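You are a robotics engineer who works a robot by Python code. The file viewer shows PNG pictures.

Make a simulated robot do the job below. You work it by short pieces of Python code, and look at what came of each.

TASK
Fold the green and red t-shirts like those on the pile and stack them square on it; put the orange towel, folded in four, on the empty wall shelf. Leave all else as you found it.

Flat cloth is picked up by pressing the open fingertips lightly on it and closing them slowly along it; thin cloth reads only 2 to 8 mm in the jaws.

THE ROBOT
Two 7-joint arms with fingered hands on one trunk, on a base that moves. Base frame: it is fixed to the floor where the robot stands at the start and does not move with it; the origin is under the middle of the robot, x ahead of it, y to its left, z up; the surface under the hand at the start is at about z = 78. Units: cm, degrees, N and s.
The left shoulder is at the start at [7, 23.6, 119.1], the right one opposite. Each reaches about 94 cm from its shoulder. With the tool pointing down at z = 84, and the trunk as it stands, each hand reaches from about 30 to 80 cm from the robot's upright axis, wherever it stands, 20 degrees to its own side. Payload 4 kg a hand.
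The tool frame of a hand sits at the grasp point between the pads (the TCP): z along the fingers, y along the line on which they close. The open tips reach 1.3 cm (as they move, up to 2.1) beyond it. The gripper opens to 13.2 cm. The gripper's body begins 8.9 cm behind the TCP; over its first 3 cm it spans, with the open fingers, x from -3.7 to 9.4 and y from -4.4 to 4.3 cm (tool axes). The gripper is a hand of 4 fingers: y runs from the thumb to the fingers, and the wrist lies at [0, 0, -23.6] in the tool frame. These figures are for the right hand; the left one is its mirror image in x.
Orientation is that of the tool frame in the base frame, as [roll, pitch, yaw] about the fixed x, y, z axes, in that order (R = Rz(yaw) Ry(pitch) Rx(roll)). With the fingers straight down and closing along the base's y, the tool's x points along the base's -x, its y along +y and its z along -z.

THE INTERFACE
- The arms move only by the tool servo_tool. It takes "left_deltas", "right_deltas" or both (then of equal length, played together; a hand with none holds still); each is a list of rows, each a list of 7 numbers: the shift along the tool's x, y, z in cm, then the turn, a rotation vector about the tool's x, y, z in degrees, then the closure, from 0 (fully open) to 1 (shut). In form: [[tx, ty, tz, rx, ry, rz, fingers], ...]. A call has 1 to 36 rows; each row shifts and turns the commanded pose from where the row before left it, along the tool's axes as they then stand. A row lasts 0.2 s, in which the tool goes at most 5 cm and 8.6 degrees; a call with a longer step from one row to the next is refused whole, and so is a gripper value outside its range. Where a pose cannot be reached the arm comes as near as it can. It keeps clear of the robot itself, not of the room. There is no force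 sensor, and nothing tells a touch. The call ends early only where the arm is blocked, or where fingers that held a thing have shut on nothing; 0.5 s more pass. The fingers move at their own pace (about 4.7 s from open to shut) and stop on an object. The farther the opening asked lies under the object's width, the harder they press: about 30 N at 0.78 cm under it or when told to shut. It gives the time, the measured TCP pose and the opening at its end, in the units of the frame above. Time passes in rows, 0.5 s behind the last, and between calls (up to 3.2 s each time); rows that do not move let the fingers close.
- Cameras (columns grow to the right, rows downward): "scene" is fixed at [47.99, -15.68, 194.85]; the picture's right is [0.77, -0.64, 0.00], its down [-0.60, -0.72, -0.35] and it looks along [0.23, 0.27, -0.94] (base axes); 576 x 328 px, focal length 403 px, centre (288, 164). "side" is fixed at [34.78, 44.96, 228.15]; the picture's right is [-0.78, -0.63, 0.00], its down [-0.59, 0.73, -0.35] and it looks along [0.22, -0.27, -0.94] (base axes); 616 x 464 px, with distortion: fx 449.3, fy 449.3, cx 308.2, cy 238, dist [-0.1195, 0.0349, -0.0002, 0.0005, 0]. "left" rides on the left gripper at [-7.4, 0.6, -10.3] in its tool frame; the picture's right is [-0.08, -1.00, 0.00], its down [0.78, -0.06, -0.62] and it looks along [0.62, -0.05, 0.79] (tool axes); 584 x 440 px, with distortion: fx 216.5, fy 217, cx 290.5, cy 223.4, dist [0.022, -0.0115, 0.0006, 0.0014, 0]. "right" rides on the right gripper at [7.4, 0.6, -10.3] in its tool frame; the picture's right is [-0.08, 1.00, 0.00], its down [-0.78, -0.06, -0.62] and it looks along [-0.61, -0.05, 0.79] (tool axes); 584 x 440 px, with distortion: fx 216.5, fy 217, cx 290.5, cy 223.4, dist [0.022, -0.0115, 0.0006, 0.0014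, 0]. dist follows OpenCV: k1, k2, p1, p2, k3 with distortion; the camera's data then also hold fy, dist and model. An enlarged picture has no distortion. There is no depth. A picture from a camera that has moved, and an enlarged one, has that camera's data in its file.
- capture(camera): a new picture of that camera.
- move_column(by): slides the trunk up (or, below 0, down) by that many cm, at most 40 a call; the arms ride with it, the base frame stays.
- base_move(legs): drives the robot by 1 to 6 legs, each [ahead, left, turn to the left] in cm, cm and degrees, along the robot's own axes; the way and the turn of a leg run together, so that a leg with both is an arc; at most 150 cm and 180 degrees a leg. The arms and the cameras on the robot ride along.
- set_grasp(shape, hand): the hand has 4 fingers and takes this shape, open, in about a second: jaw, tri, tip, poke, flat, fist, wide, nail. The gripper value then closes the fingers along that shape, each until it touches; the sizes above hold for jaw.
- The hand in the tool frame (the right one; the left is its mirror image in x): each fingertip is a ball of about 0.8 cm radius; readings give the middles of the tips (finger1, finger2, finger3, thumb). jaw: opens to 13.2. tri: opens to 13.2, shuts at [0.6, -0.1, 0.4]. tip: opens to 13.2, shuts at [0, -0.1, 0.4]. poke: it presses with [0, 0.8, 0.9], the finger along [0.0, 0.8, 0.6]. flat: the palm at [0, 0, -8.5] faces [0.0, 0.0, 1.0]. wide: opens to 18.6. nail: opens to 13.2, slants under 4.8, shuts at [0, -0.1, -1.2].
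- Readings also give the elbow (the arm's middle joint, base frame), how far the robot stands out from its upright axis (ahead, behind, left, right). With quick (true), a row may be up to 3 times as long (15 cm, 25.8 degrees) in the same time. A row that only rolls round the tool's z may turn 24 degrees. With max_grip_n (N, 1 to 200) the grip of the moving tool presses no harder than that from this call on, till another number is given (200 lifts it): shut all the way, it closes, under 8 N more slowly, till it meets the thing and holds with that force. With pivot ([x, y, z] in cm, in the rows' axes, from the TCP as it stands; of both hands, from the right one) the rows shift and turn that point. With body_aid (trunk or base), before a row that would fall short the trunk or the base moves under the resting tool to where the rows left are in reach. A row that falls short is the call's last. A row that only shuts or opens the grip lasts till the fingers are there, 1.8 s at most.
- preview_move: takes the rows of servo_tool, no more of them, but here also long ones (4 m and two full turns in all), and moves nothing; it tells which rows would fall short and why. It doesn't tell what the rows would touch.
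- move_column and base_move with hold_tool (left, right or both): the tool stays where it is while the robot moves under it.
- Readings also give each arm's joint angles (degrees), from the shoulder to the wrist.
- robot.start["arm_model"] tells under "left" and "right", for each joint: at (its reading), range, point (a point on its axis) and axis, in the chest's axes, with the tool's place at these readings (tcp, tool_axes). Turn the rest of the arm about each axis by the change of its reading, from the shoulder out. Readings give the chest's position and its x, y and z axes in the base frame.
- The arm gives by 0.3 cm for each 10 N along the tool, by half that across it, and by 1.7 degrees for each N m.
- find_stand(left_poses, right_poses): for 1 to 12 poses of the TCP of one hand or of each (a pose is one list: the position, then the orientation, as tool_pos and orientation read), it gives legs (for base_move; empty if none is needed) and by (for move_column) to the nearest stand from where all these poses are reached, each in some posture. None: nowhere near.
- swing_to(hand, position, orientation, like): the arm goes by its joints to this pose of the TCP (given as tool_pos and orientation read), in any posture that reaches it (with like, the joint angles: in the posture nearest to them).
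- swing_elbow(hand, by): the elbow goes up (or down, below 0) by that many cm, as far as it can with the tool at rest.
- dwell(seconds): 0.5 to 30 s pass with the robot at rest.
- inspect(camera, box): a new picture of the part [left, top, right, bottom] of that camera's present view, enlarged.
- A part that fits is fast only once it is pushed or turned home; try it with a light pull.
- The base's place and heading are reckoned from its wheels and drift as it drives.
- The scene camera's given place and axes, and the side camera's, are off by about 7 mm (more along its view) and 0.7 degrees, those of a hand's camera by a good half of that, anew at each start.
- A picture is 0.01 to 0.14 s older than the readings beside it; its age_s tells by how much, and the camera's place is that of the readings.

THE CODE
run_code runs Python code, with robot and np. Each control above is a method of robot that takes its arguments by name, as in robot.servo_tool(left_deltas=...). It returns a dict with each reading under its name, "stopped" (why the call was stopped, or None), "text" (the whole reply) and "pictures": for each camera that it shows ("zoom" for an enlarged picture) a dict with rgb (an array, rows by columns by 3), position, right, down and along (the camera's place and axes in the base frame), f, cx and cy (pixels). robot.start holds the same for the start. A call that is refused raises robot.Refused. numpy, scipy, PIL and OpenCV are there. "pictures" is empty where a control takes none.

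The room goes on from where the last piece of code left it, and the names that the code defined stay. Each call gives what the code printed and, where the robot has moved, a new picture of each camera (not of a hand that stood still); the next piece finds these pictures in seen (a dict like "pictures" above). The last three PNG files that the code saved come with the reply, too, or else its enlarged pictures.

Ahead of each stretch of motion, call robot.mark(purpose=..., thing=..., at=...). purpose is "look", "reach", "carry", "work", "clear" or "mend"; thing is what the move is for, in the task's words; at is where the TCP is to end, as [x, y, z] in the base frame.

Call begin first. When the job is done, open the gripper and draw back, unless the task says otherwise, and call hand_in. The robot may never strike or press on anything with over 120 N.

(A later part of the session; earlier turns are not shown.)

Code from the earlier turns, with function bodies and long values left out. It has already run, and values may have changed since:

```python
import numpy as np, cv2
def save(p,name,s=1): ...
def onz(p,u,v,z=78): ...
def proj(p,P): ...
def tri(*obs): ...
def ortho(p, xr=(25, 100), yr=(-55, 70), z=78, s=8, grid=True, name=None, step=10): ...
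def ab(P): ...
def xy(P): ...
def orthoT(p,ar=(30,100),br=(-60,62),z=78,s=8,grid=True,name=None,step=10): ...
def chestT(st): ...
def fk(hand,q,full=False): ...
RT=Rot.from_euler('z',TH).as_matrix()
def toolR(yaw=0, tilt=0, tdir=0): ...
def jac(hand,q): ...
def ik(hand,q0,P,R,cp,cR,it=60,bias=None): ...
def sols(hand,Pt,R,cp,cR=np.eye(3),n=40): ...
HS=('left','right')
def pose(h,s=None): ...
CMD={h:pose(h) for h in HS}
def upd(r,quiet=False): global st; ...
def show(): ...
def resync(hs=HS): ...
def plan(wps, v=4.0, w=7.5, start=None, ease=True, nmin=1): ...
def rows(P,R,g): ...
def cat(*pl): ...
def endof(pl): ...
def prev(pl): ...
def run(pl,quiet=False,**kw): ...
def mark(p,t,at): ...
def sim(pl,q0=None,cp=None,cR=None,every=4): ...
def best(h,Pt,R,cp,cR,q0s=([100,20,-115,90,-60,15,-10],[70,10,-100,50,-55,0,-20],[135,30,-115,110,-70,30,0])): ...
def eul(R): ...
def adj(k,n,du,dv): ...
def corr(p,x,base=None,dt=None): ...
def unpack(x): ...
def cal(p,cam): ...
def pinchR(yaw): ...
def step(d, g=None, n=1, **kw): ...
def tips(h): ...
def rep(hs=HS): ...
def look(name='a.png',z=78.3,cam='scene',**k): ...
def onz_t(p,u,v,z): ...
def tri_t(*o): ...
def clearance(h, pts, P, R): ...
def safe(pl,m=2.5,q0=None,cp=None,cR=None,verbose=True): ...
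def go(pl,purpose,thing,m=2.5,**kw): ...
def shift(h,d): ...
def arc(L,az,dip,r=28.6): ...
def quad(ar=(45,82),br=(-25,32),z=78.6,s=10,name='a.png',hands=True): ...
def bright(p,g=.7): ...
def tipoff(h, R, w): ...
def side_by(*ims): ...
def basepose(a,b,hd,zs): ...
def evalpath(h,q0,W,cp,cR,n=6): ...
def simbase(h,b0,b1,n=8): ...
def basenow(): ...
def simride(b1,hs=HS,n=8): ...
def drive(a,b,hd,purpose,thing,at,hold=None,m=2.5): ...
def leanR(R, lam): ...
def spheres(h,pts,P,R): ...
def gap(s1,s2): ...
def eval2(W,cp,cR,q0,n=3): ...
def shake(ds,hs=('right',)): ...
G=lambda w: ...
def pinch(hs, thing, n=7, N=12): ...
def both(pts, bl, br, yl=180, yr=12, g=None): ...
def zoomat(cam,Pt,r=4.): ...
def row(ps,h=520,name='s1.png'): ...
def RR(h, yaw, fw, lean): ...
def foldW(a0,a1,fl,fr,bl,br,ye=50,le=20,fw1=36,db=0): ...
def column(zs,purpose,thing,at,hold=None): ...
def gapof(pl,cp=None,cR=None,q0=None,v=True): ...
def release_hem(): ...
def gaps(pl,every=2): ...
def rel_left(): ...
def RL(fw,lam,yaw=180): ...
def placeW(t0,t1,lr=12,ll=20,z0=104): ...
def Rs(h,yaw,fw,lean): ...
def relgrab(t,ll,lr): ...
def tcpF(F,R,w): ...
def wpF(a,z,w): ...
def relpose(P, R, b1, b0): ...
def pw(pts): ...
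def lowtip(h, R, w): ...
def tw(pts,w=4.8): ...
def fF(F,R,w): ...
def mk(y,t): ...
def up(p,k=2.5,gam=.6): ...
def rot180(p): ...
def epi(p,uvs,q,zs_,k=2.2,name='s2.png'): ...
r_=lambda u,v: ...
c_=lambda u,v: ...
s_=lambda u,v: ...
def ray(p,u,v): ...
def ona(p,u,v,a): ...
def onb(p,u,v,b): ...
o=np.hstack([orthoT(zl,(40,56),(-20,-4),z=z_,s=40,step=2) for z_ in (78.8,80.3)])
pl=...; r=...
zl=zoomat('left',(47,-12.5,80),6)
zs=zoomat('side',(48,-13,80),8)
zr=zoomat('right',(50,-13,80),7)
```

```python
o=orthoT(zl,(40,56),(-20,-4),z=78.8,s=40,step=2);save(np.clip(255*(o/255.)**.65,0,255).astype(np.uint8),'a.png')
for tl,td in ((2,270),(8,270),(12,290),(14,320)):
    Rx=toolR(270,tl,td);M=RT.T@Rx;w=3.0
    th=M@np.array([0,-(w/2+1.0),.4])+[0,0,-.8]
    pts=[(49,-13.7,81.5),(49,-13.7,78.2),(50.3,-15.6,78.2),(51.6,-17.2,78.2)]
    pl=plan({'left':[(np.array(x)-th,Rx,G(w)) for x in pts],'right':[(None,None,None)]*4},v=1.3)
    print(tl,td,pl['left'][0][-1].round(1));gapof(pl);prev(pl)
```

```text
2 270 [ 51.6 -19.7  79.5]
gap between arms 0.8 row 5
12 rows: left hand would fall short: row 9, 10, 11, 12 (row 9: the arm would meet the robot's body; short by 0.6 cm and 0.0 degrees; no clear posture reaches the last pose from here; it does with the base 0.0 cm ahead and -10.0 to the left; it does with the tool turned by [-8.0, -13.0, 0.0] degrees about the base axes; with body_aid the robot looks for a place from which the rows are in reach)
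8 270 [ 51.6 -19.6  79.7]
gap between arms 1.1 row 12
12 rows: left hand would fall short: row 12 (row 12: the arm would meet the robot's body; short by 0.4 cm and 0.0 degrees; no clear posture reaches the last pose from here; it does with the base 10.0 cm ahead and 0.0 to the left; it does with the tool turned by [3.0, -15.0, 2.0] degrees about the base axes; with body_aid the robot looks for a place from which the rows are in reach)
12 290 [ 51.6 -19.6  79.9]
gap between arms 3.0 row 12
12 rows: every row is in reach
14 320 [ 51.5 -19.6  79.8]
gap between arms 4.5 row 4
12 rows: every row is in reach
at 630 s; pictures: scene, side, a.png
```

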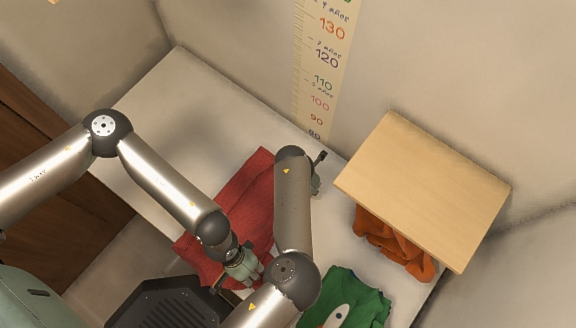

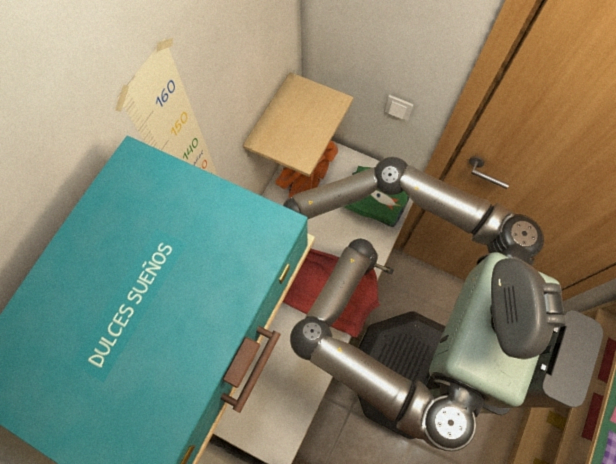

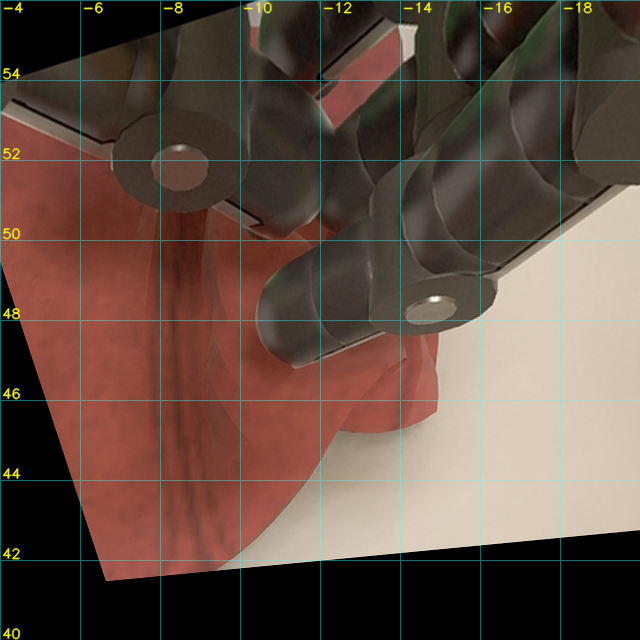

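```python
Rx=toolR(270,11,290);M=RT.T@Rx;w=3.0
th=M@np.array([0,-(w/2+1.0),.4])+[0,0,-.8]
pts=[(49.5,-12.6,82.5),(49.8,-13.5,80.3),(49.8,-13.5,78.15)]
pl=plan({'left':[(np.array(x)-th,Rx,G(w)) for x in pts]},v=1.3,nmin=7)
pl2=plan({'left':[(np.array(x)-th,Rx,G(w)) for x in [(50.8,-15.2,78.15),(52.0,-16.6,78.15)]]},v=.9,start=endof(pl))
r=go(cat(pl,pl2),'mend','red t-shirt',quiet=True);rep()
zl=zoomat('left',(49,-14,79),7);save(up(zl,1.8),'s1.png')
o=orthoT(cal(robot.capture(camera='left')['pictures']['left'],'left'),(38,58),(-24,0),z=78.8,s=32,step=2);save(np.clip(255*(o/255.)**.65,0,255).astype(np.uint8),'a.png')
```

```text
left least room 5.1 table row 9 ikerr 0.0 elbow b 13..23 end q [  81.  -20. -111.   65.  -60.   -3.   86.] el [ 45.  13. 120.]
15 rows: every row is in reach
left [ 51.89 -19.1   79.98] cmd [ 51.96 -18.99  79.79] ori [169.7, -3.6, 12.1] w 2.92 tipz [0.52 0.52 0.54 0.33] chest 125.88
right [76.07 -7.59 82.93] cmd [76.1  -7.47 82.86] ori [179.1, -9.6, 11.9] w 0.0 tipz [0.33 0.77 0.19 0.37] chest 125.88
at 634 s; pictures: scene, left, side, s1.png, a.png
```

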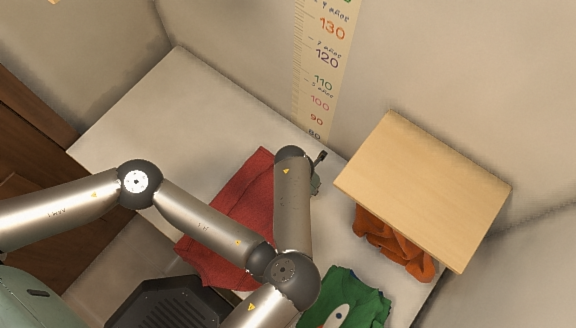

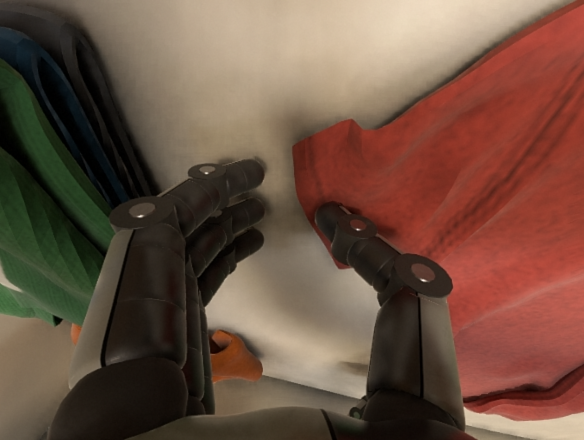

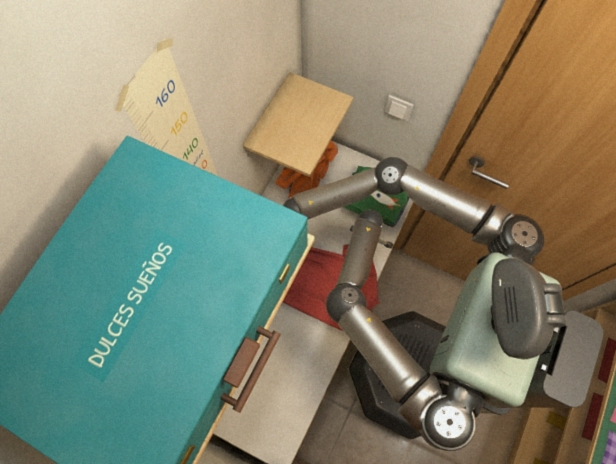

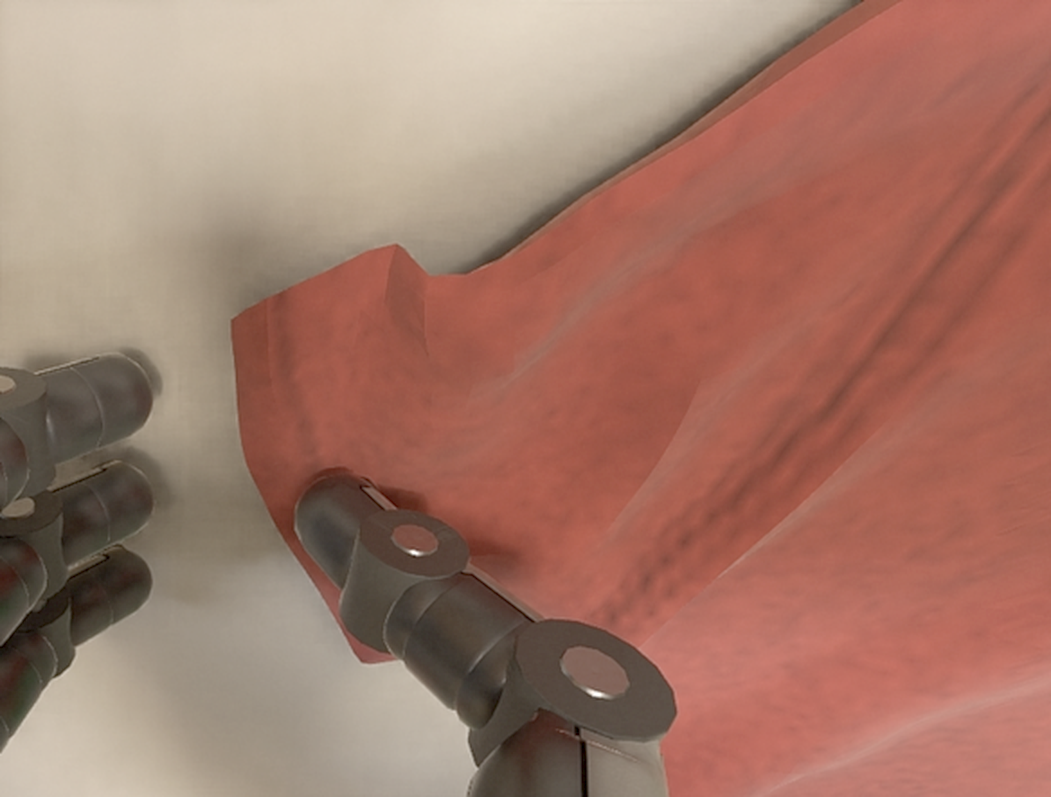

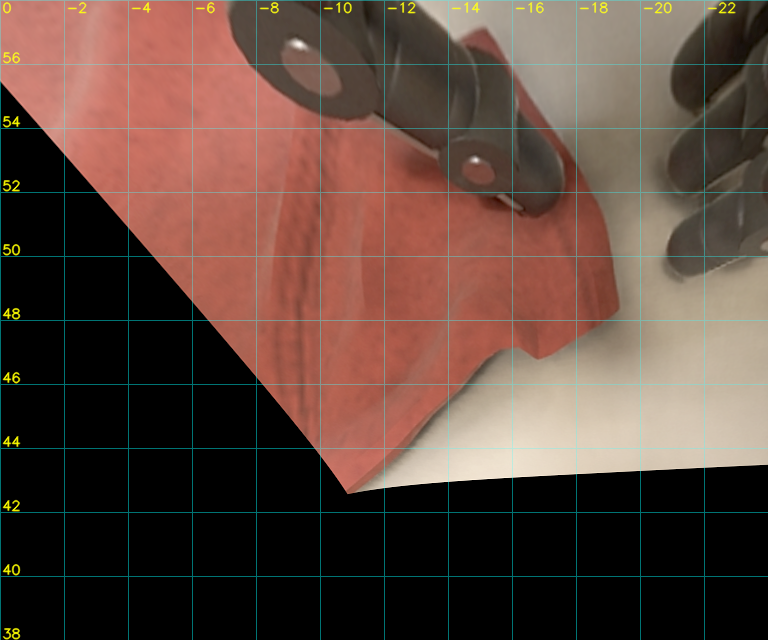

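```python
Rx=toolR(290,4,340);print((RT.T@Rx).round(2))
T=np.array([50.3,-16.2,79.3]);yv=(RT.T@Rx)[:,1]
P0=CMD['left'][0].copy()
pl=plan({'left':[(P0+[-.2,.5,1.6],None,None),(T+[0,0,1.8],Rx,G(2.9)),(T,Rx,G(2.9))]},v=1.3)
plb=dict(pl);plb['right']=plan({'right':[(None,None,None)]},nmin=len(pl['left'][0])-1,ease=False)['right'];gapof(plb)
r=go(pl,'reach','red t-shirt',quiet=True);rep(['left'])
if r is not None:
    z0=zoomat('left',pose('left')[0],7)
    pinch({'left':-1.2*yv*[1,1,0]},'red t-shirt',n=8,N=16)
    z1=zoomat('left',pose('left')[0],7)
    row([z0,z1],h=600)
```

```text
[[ 0.94  0.34  0.07]
 [ 0.34 -0.94 -0.02]
 [ 0.05  0.04 -1.  ]]
gap between arms 1.7 row 2
left least room 4.8 table row 7 ikerr 0.0 elbow b 11..14 end q [  77.  -23. -106.   60.  -73.   -8.  104.] el [ 44.  11. 118.]
7 rows: every row is in reach
left [ 50.26 -16.23  79.6 ] cmd [ 50.3 -16.2  79.3] ori [177.7, -2.9, 32.1] w 2.97 tipz [0.52 0.52 0.54 0.33] chest 125.87
left [ 49.88 -15.25  79.46] cmd [ 49.89 -15.07  79.3 ] ori [177.3, -3.0, 32.1] w 0.3 tipz [ 0.14  0.56  0.2  -0.02] chest 125.85
at 639 s; pictures: scene, left, side, s1.png
```

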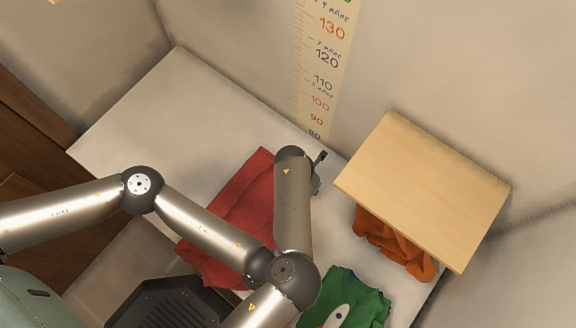

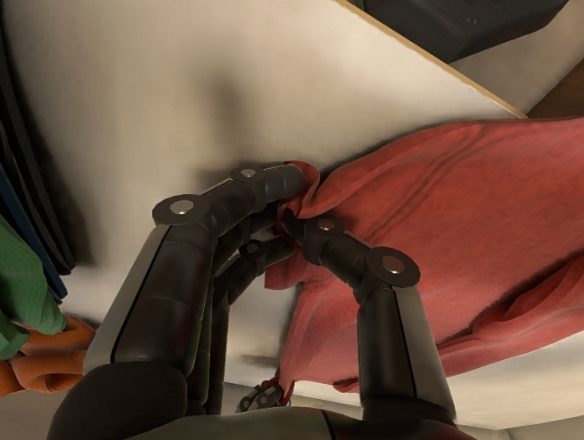

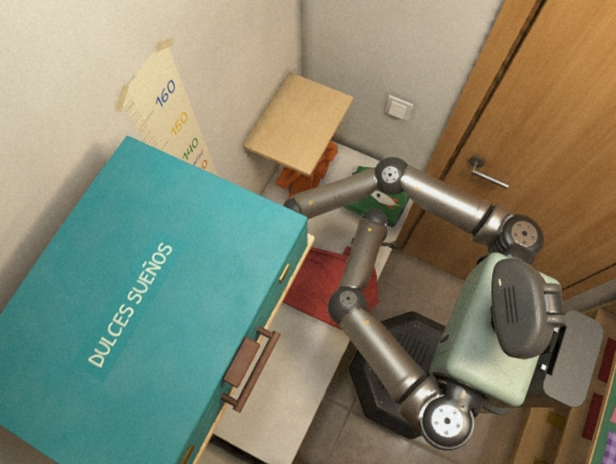

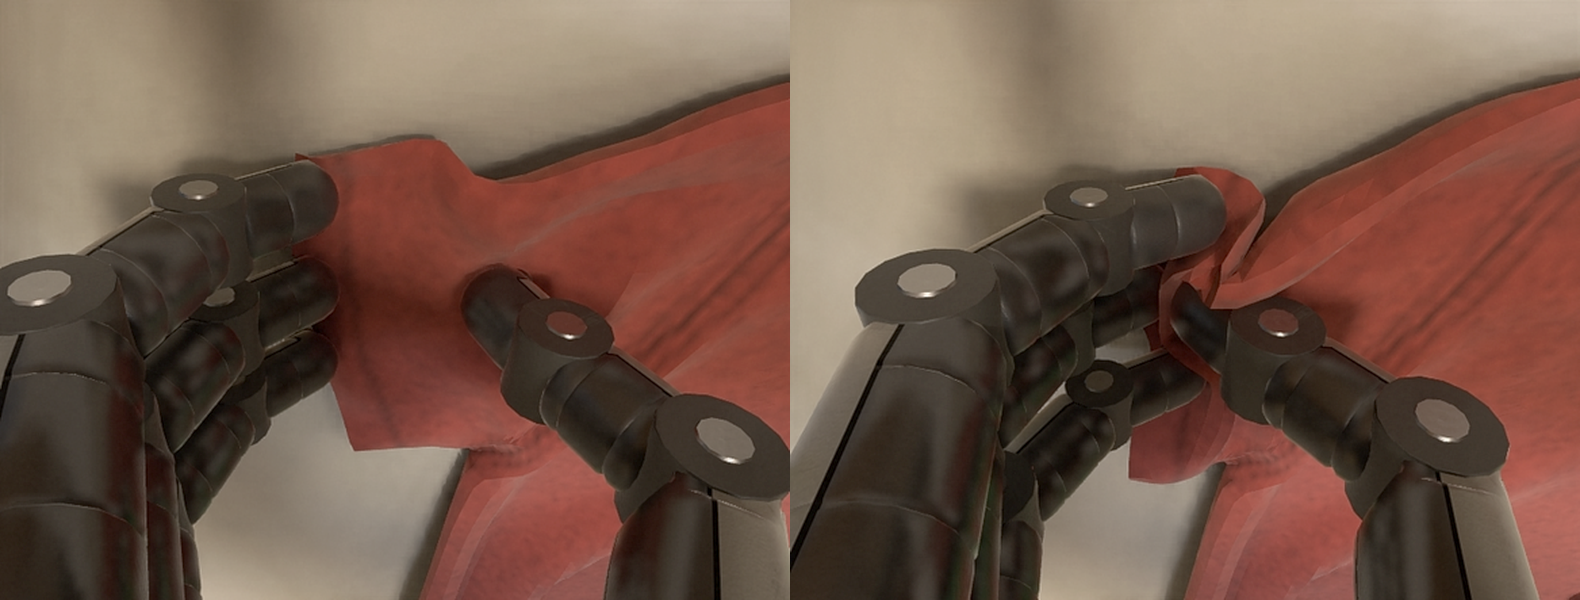

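```python
pl=plan({'left':[((49.8,-14.0,81.8),toolR(287,11,280),1.),((49.8,-11,85.6),toolR(282,16,275),1.),((49.8,-5,87.8),toolR(273,18,270),1.),((49.8,1,86),toolR(265,20,270),1.),((49.8,4.6,82.2),toolR(258,22,265),1.)],
         'right':[(None,None,1.),((76,-7,83),None,1.),((76,-5.4,83.3),toolR(270,10,-5),1.),((76,-2.8,82.7),toolR(270,11,-5),1.),((76,-1.0,81.2),toolR(270,11,-5),1.)]},v=1.5)
if gapof(pl)>1: r=go(pl,'work','red t-shirt')
Z=quad(ar=(33,86),br=(-24,22),s=13,hands=False);row([robot.capture(camera=h)['pictures'][h] for h in HS],h=600)
```

```text
gap between arms 2.9 row 1
left least room 5.5 table row 1 ikerr 0.0 elbow b 15..43 end q [  77.   31. -101.  109.  -56.   -9.   60.] el [ 45.  43. 118.]
right least room 4.4 wallshelf row 1 ikerr 0.0 elbow b -22..-17 end q [  87.   -0. -120.   49.  -59.    8. -125.] el [ 49. -17. 122.]
18 rows: every row is in reach
left P [49.75  4.45 82.24] cmd [49.8  4.6 82.2] z [-0.04 -0.37 -0.93] y [-0.2  -0.91  0.37] w 0.02 q [  77.   30. -101.  110.  -56.   -9.   62.] el [ 45.  43. 118.]
right P [75.94 -1.16 81.23] cmd [76.  -1.  81.2] z [ 0.19 -0.02 -0.98] y [-0.   -1.    0.02] w 0.0 q [  88.    2. -120.   52.  -59.    6. -124.] el [ 49. -17. 123.]
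t 643.5 chest [6.69, 5.87, 125.74] base [5.83, 5.45, 12.1] out [76.0, 29.0, 45.0, 31.0]
at 644 s; pictures: scene, right, left, side, a.png, s1.png
```

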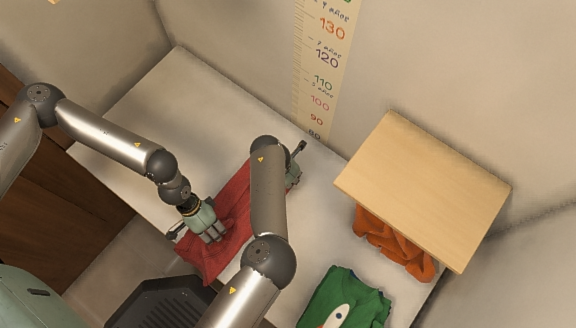

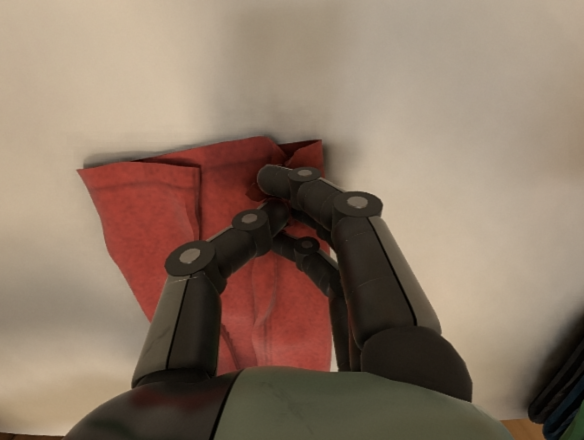

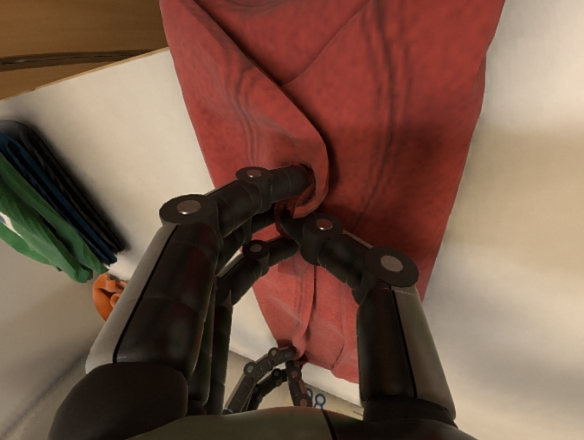

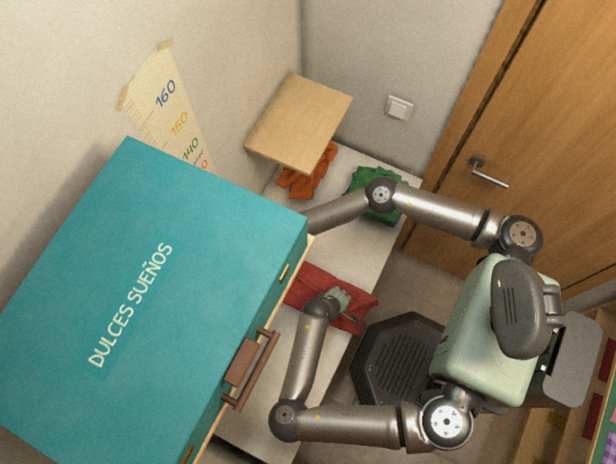

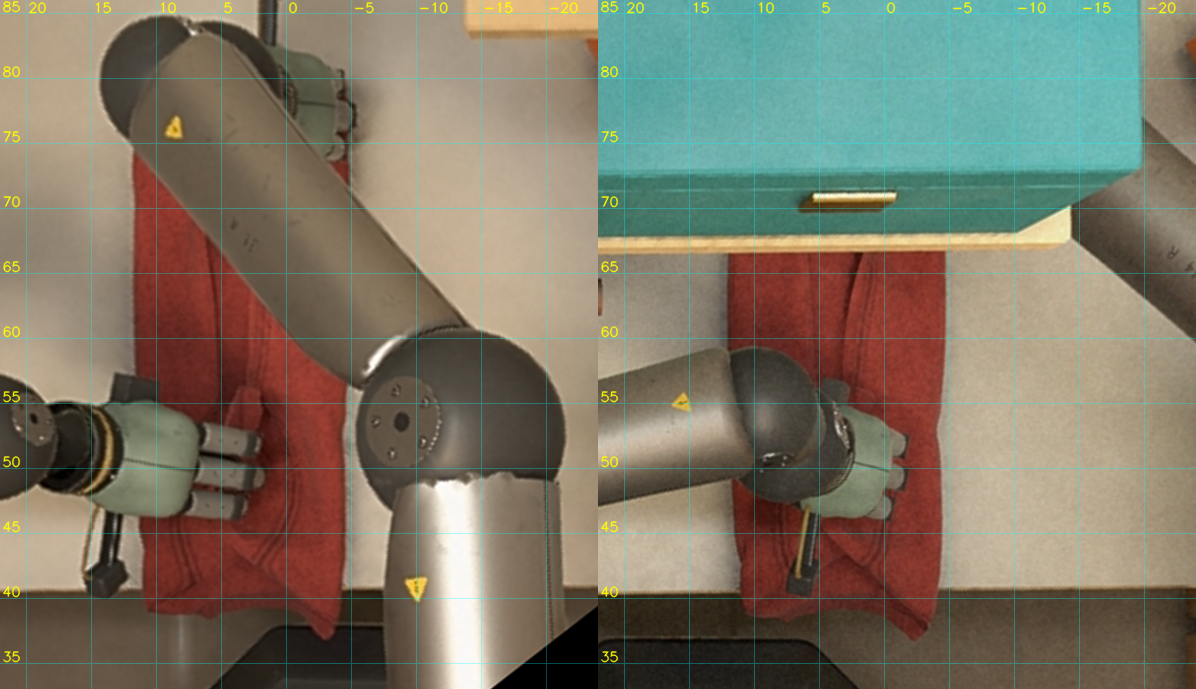

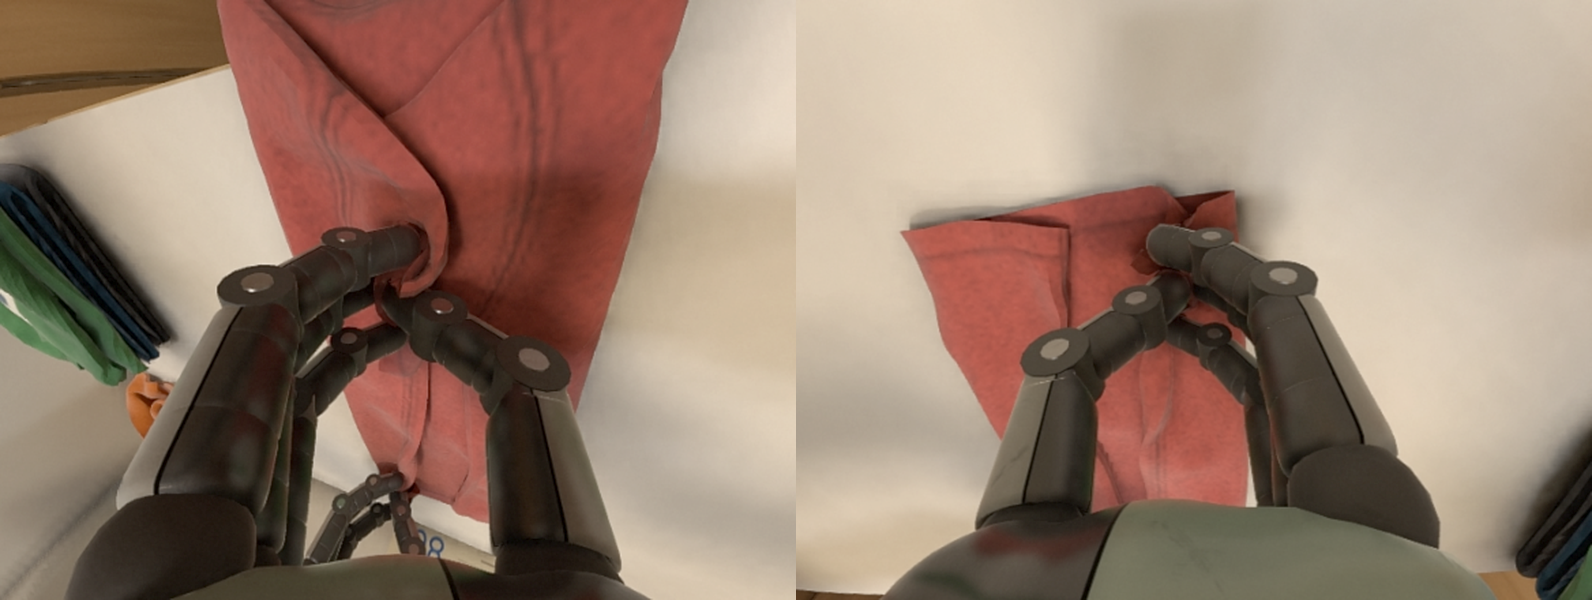

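```python
pl=plan({'left':[((49.8,2.8,81.9),toolR(260,24,267),1.),((49.8,1.0,81.3),toolR(262,26,268),1.)],'right':[((76,-2.5,80.9),toolR(270,11,-10),1.),((76,-3.9,80.7),toolR(270,11,-15),1.)]},v=.9)
r=go(pl,'work','red t-shirt',quiet=True)
Z=quad(ar=(33,86),br=(-24,22),s=13);row([Z[h] for h in HS],h=600)
```

```text
left least room 6.0 table row 6 ikerr 0.0 elbow b 42..43 end q [  74.   28. -100.  107.  -51.  -11.   63.] el [ 45.  42. 116.]
right least room 6.1 table row 6 ikerr 0.0 elbow b -18..-17 end q [  88.    2. -121.   51.  -59.    7. -126.] el [ 49. -18. 123.]
6 rows: every row is in reach
at 645 s; pictures: scene, right, left, side, a.png, s1.png
```

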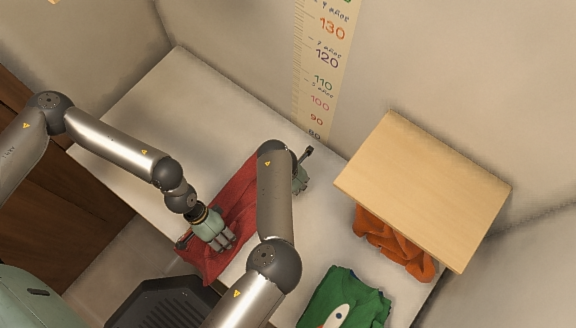

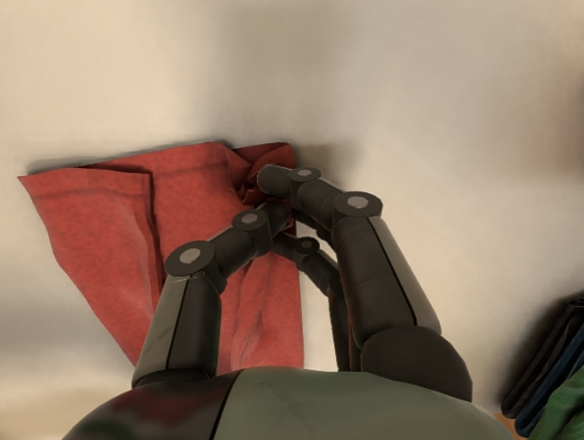

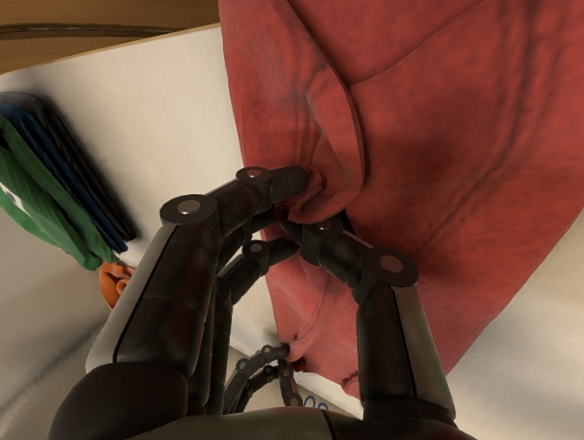

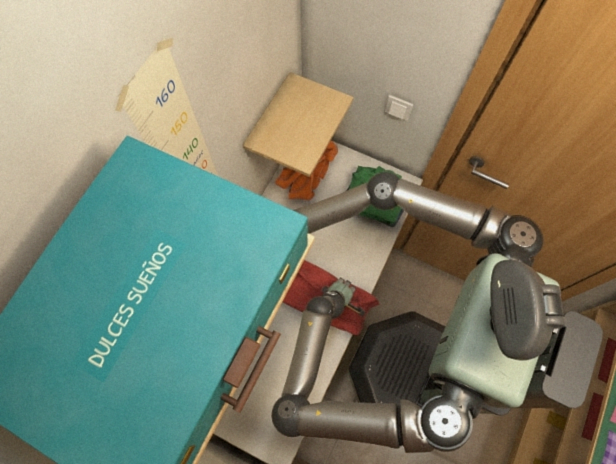

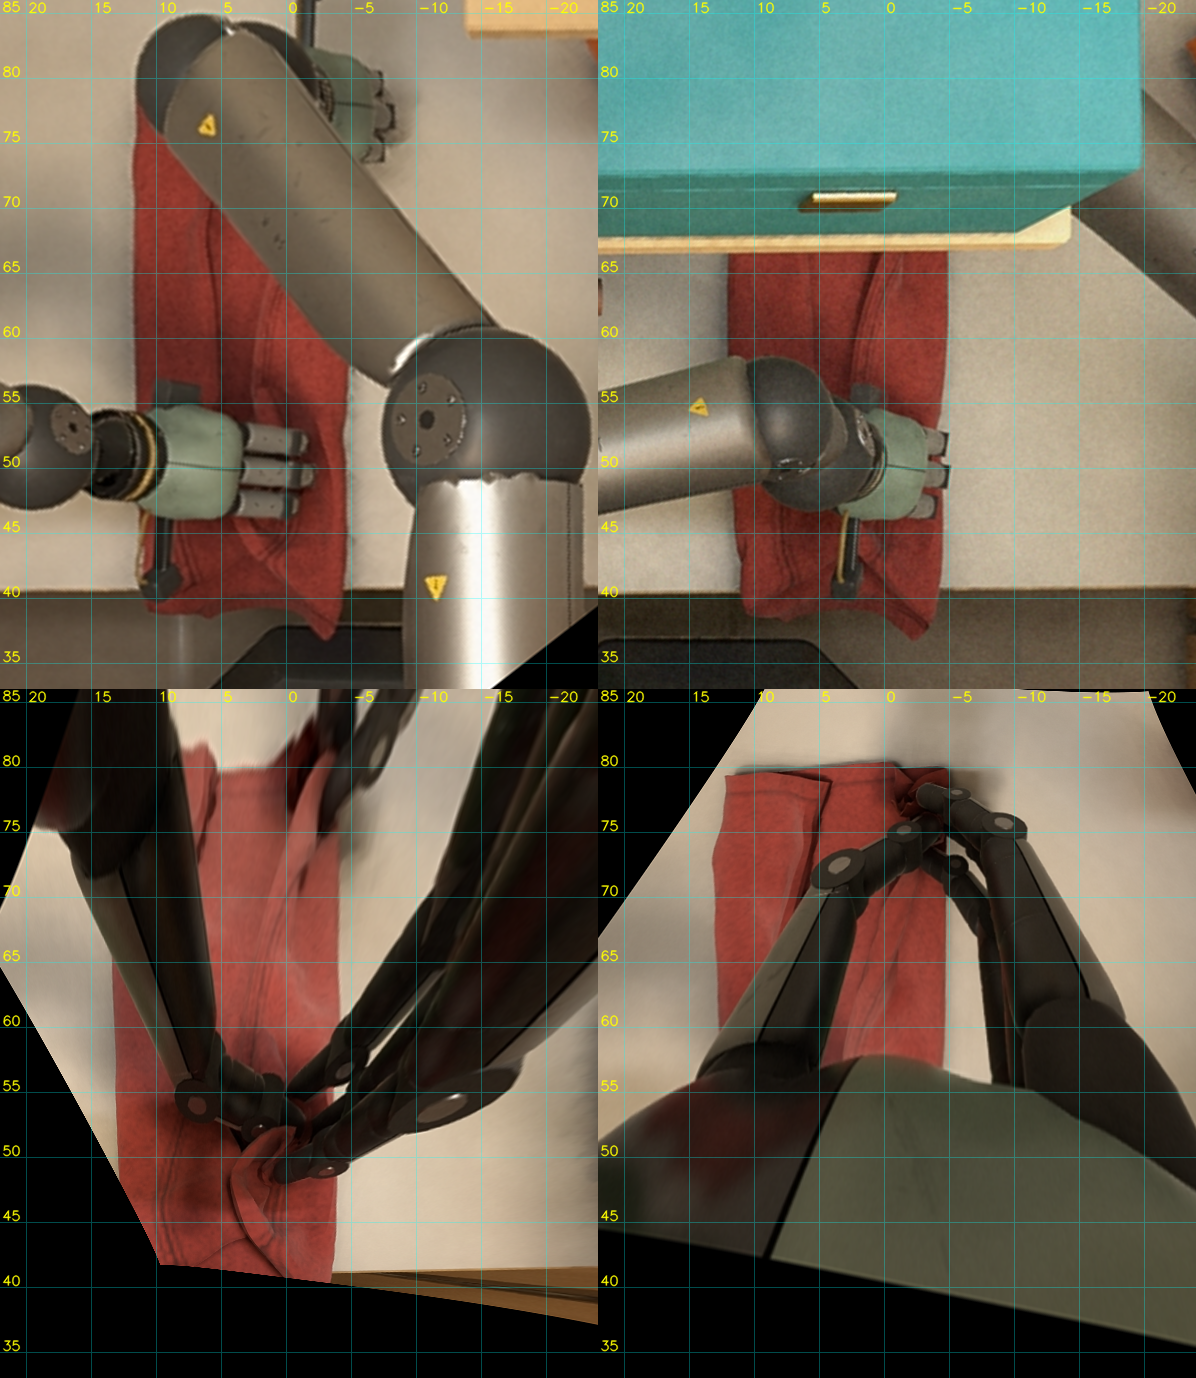

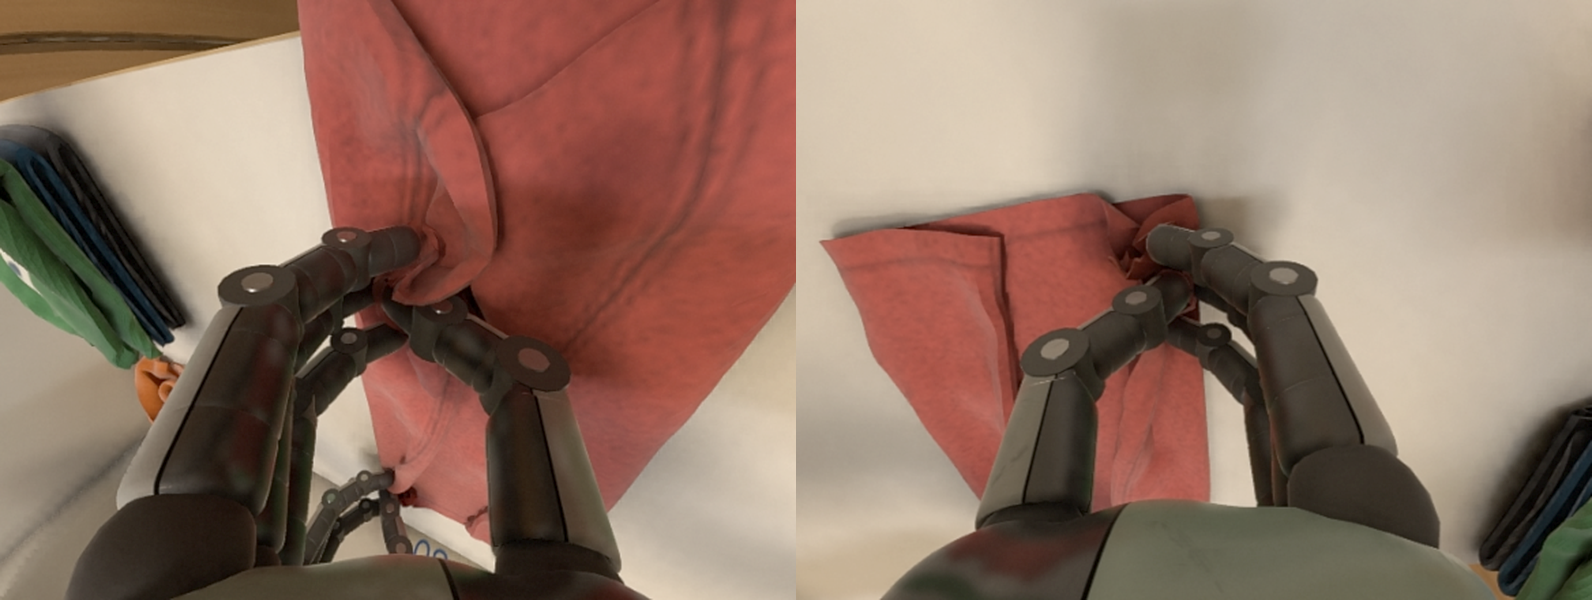

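```python
pl=plan({'left':[((49.8,-2,85.5),toolR(268,20,270),1.),((49.8,-7.5,86.3),toolR(276,16,272),1.),((49.8,-11.5,84),toolR(282,14,275),1.)],
         'right':[((76,-5.5,82.3),toolR(270,10,-10),1.),((76,-8.2,82.2),toolR(270,9,-15),1.),((76,-9.8,80.9),toolR(270,8,-20),1.)]},v=1.5)
pl2=plan({'left':[((49.8,-7.5,85.8),toolR(276,17,272),1.),((49.8,-2.5,85.2),toolR(268,21,270),1.),((49.8,1.0,81.7),toolR(262,25,268),1.)],
          'right':[((76,-8,81.9),toolR(270,9,-15),1.),((76,-5.6,81.9),toolR(270,10,-10),1.),((76,-3.8,80.8),toolR(270,11,-10),1.)]},v=1.3,start=endof(pl))
p=cat(pl,pl2)
if gapof(p)>1.5: r=go(p,'mend','red t-shirt',quiet=True);rep()
Z=quad(ar=(33,86),br=(-24,22),s=13);row([Z[h] for h in HS],h=600)
```

```text
gap between arms 5.1 row 12
left least room 6.5 table row 25 ikerr 0.0 elbow b 24..41 end q [  74.   28. -100.  107.  -53.  -11.   64.] el [ 45.  41. 117.]
right least room 3.4 wallshelf row 12 ikerr 0.0 elbow b -22..-18 end q [  88.    3. -121.   52.  -58.    7. -125.] el [ 49. -18. 123.]
25 rows: every row is in reach
left [49.74  0.87 81.71] cmd [49.8  1.  81.7] ori [155.3, -2.4, 4.4] w 0.0 tipz [0.2  0.74 0.22 0.08] chest 125.78
right [75.93 -3.91 80.84] cmd [76.  -3.8 80.8] ori [178.1, -10.6, 12.2] w 0.0 tipz [0.33 0.77 0.19 0.37] chest 125.78
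at 651 s; pictures: scene, left, side, a.png, s1.png
```

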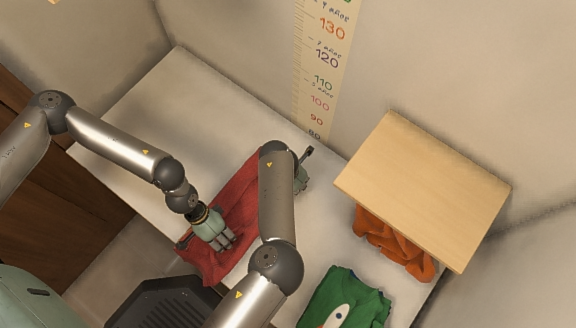

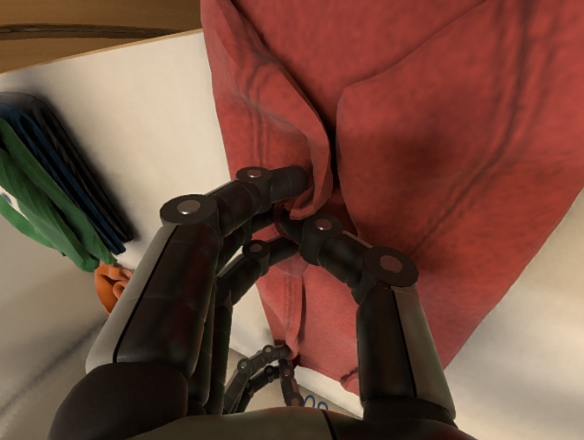

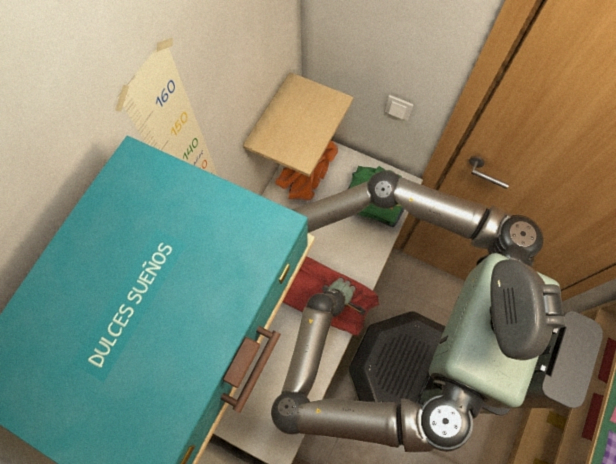

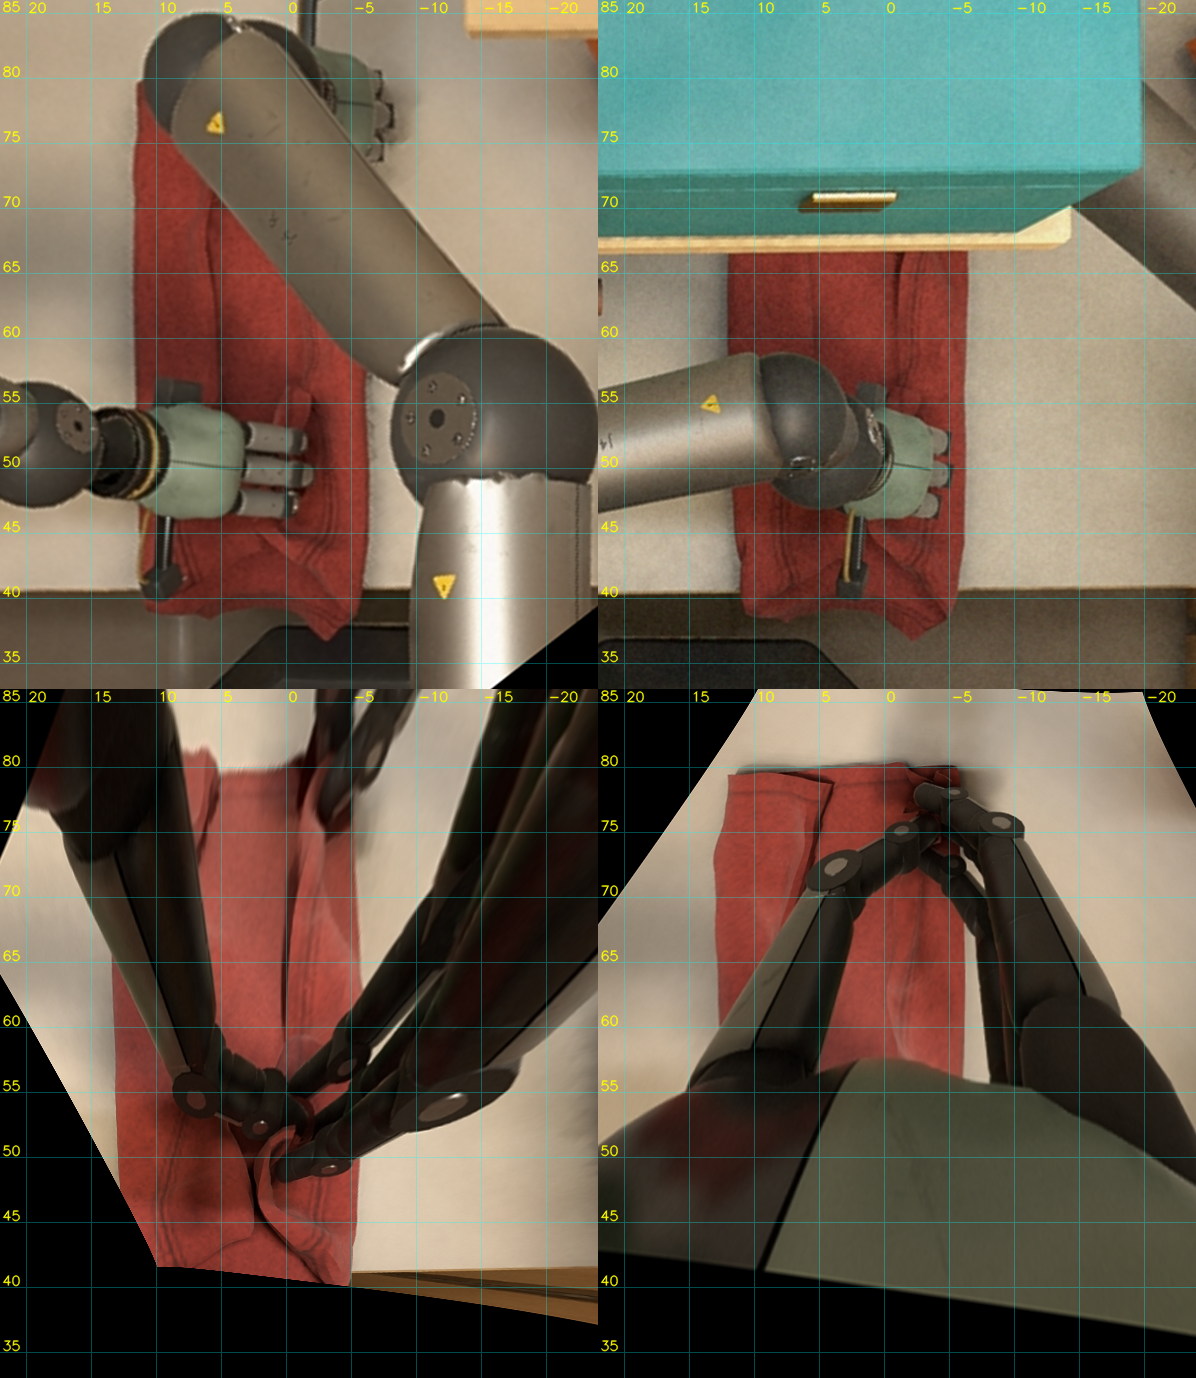

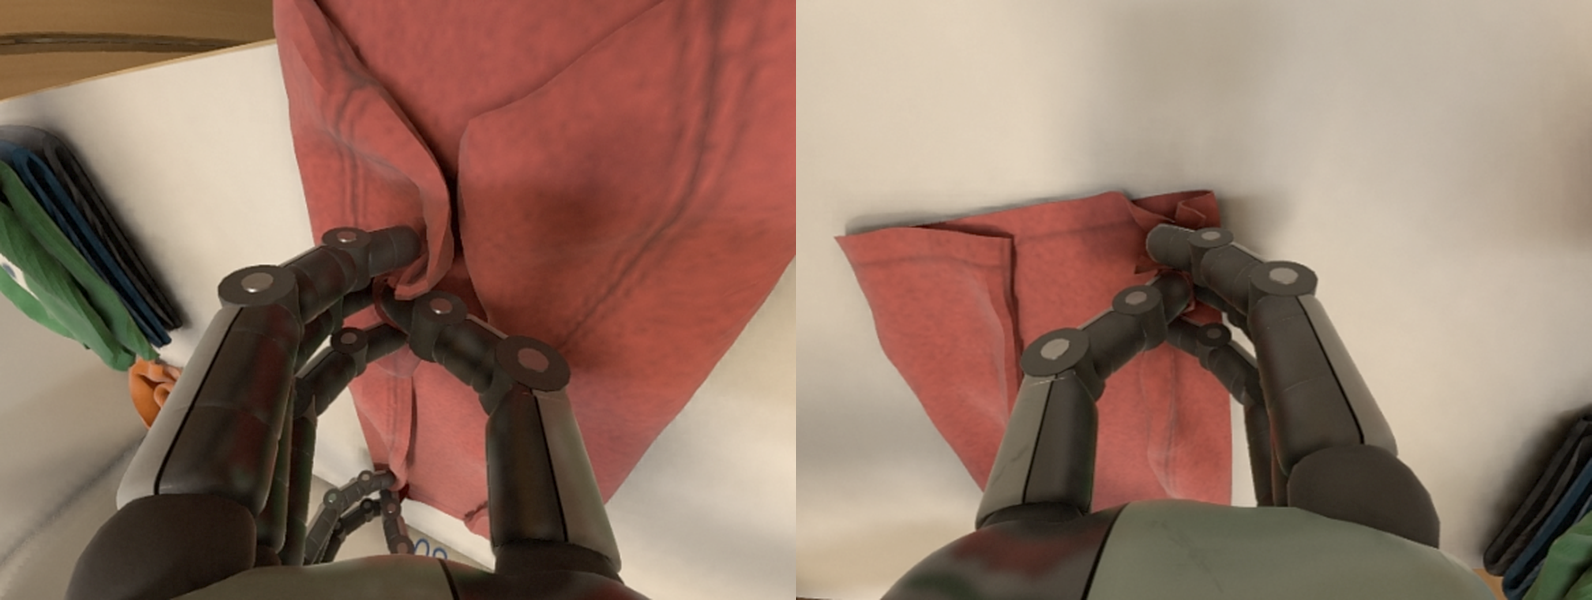

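```python
pl=plan({'left':[((49.8,2.2,81.4),toolR(264,16,268),G(2.6))],'right':[((76,-2.8,80.7),None,G(2.5))]},nmin=6,ease=False)
pl2=plan({'left':[((49.8,4.0,81.4),toolR(266,8,268),None),((49.8,6.6,81.5),toolR(268,5,268),None),((49.8,8,85),toolR(262,5,268),None)],
          'right':[((76,-1.2,80.9),None,None),((76,.8,81.0),None,None),((75.5,1.2,84),toolR(262,12,-5),None)]},v=1.2,start=endof(pl))
p=cat(pl,pl2);gapof(p);r=go(p,'work','red t-shirt',quiet=True)
Z=quad(ar=(33,86),br=(-24,22),s=13);row([Z[h] for h in HS],h=600)
```

```text
gap between arms 7.5 row 10
left least room 6.5 table row 1 ikerr 0.0 elbow b 36..41 end q [  84.   22. -101.  110.  -74.   -9.   78.] el [ 47.  38. 122.]
right least room 6.1 table row 6 ikerr 0.0 elbow b -18..-14 end q [  89.   -0. -116.   52.  -62.    4. -115.] el [ 49. -16. 124.]
14 rows: every row is in reach
at 654 s; pictures: scene, right, left, side, a.png, s1.png
```

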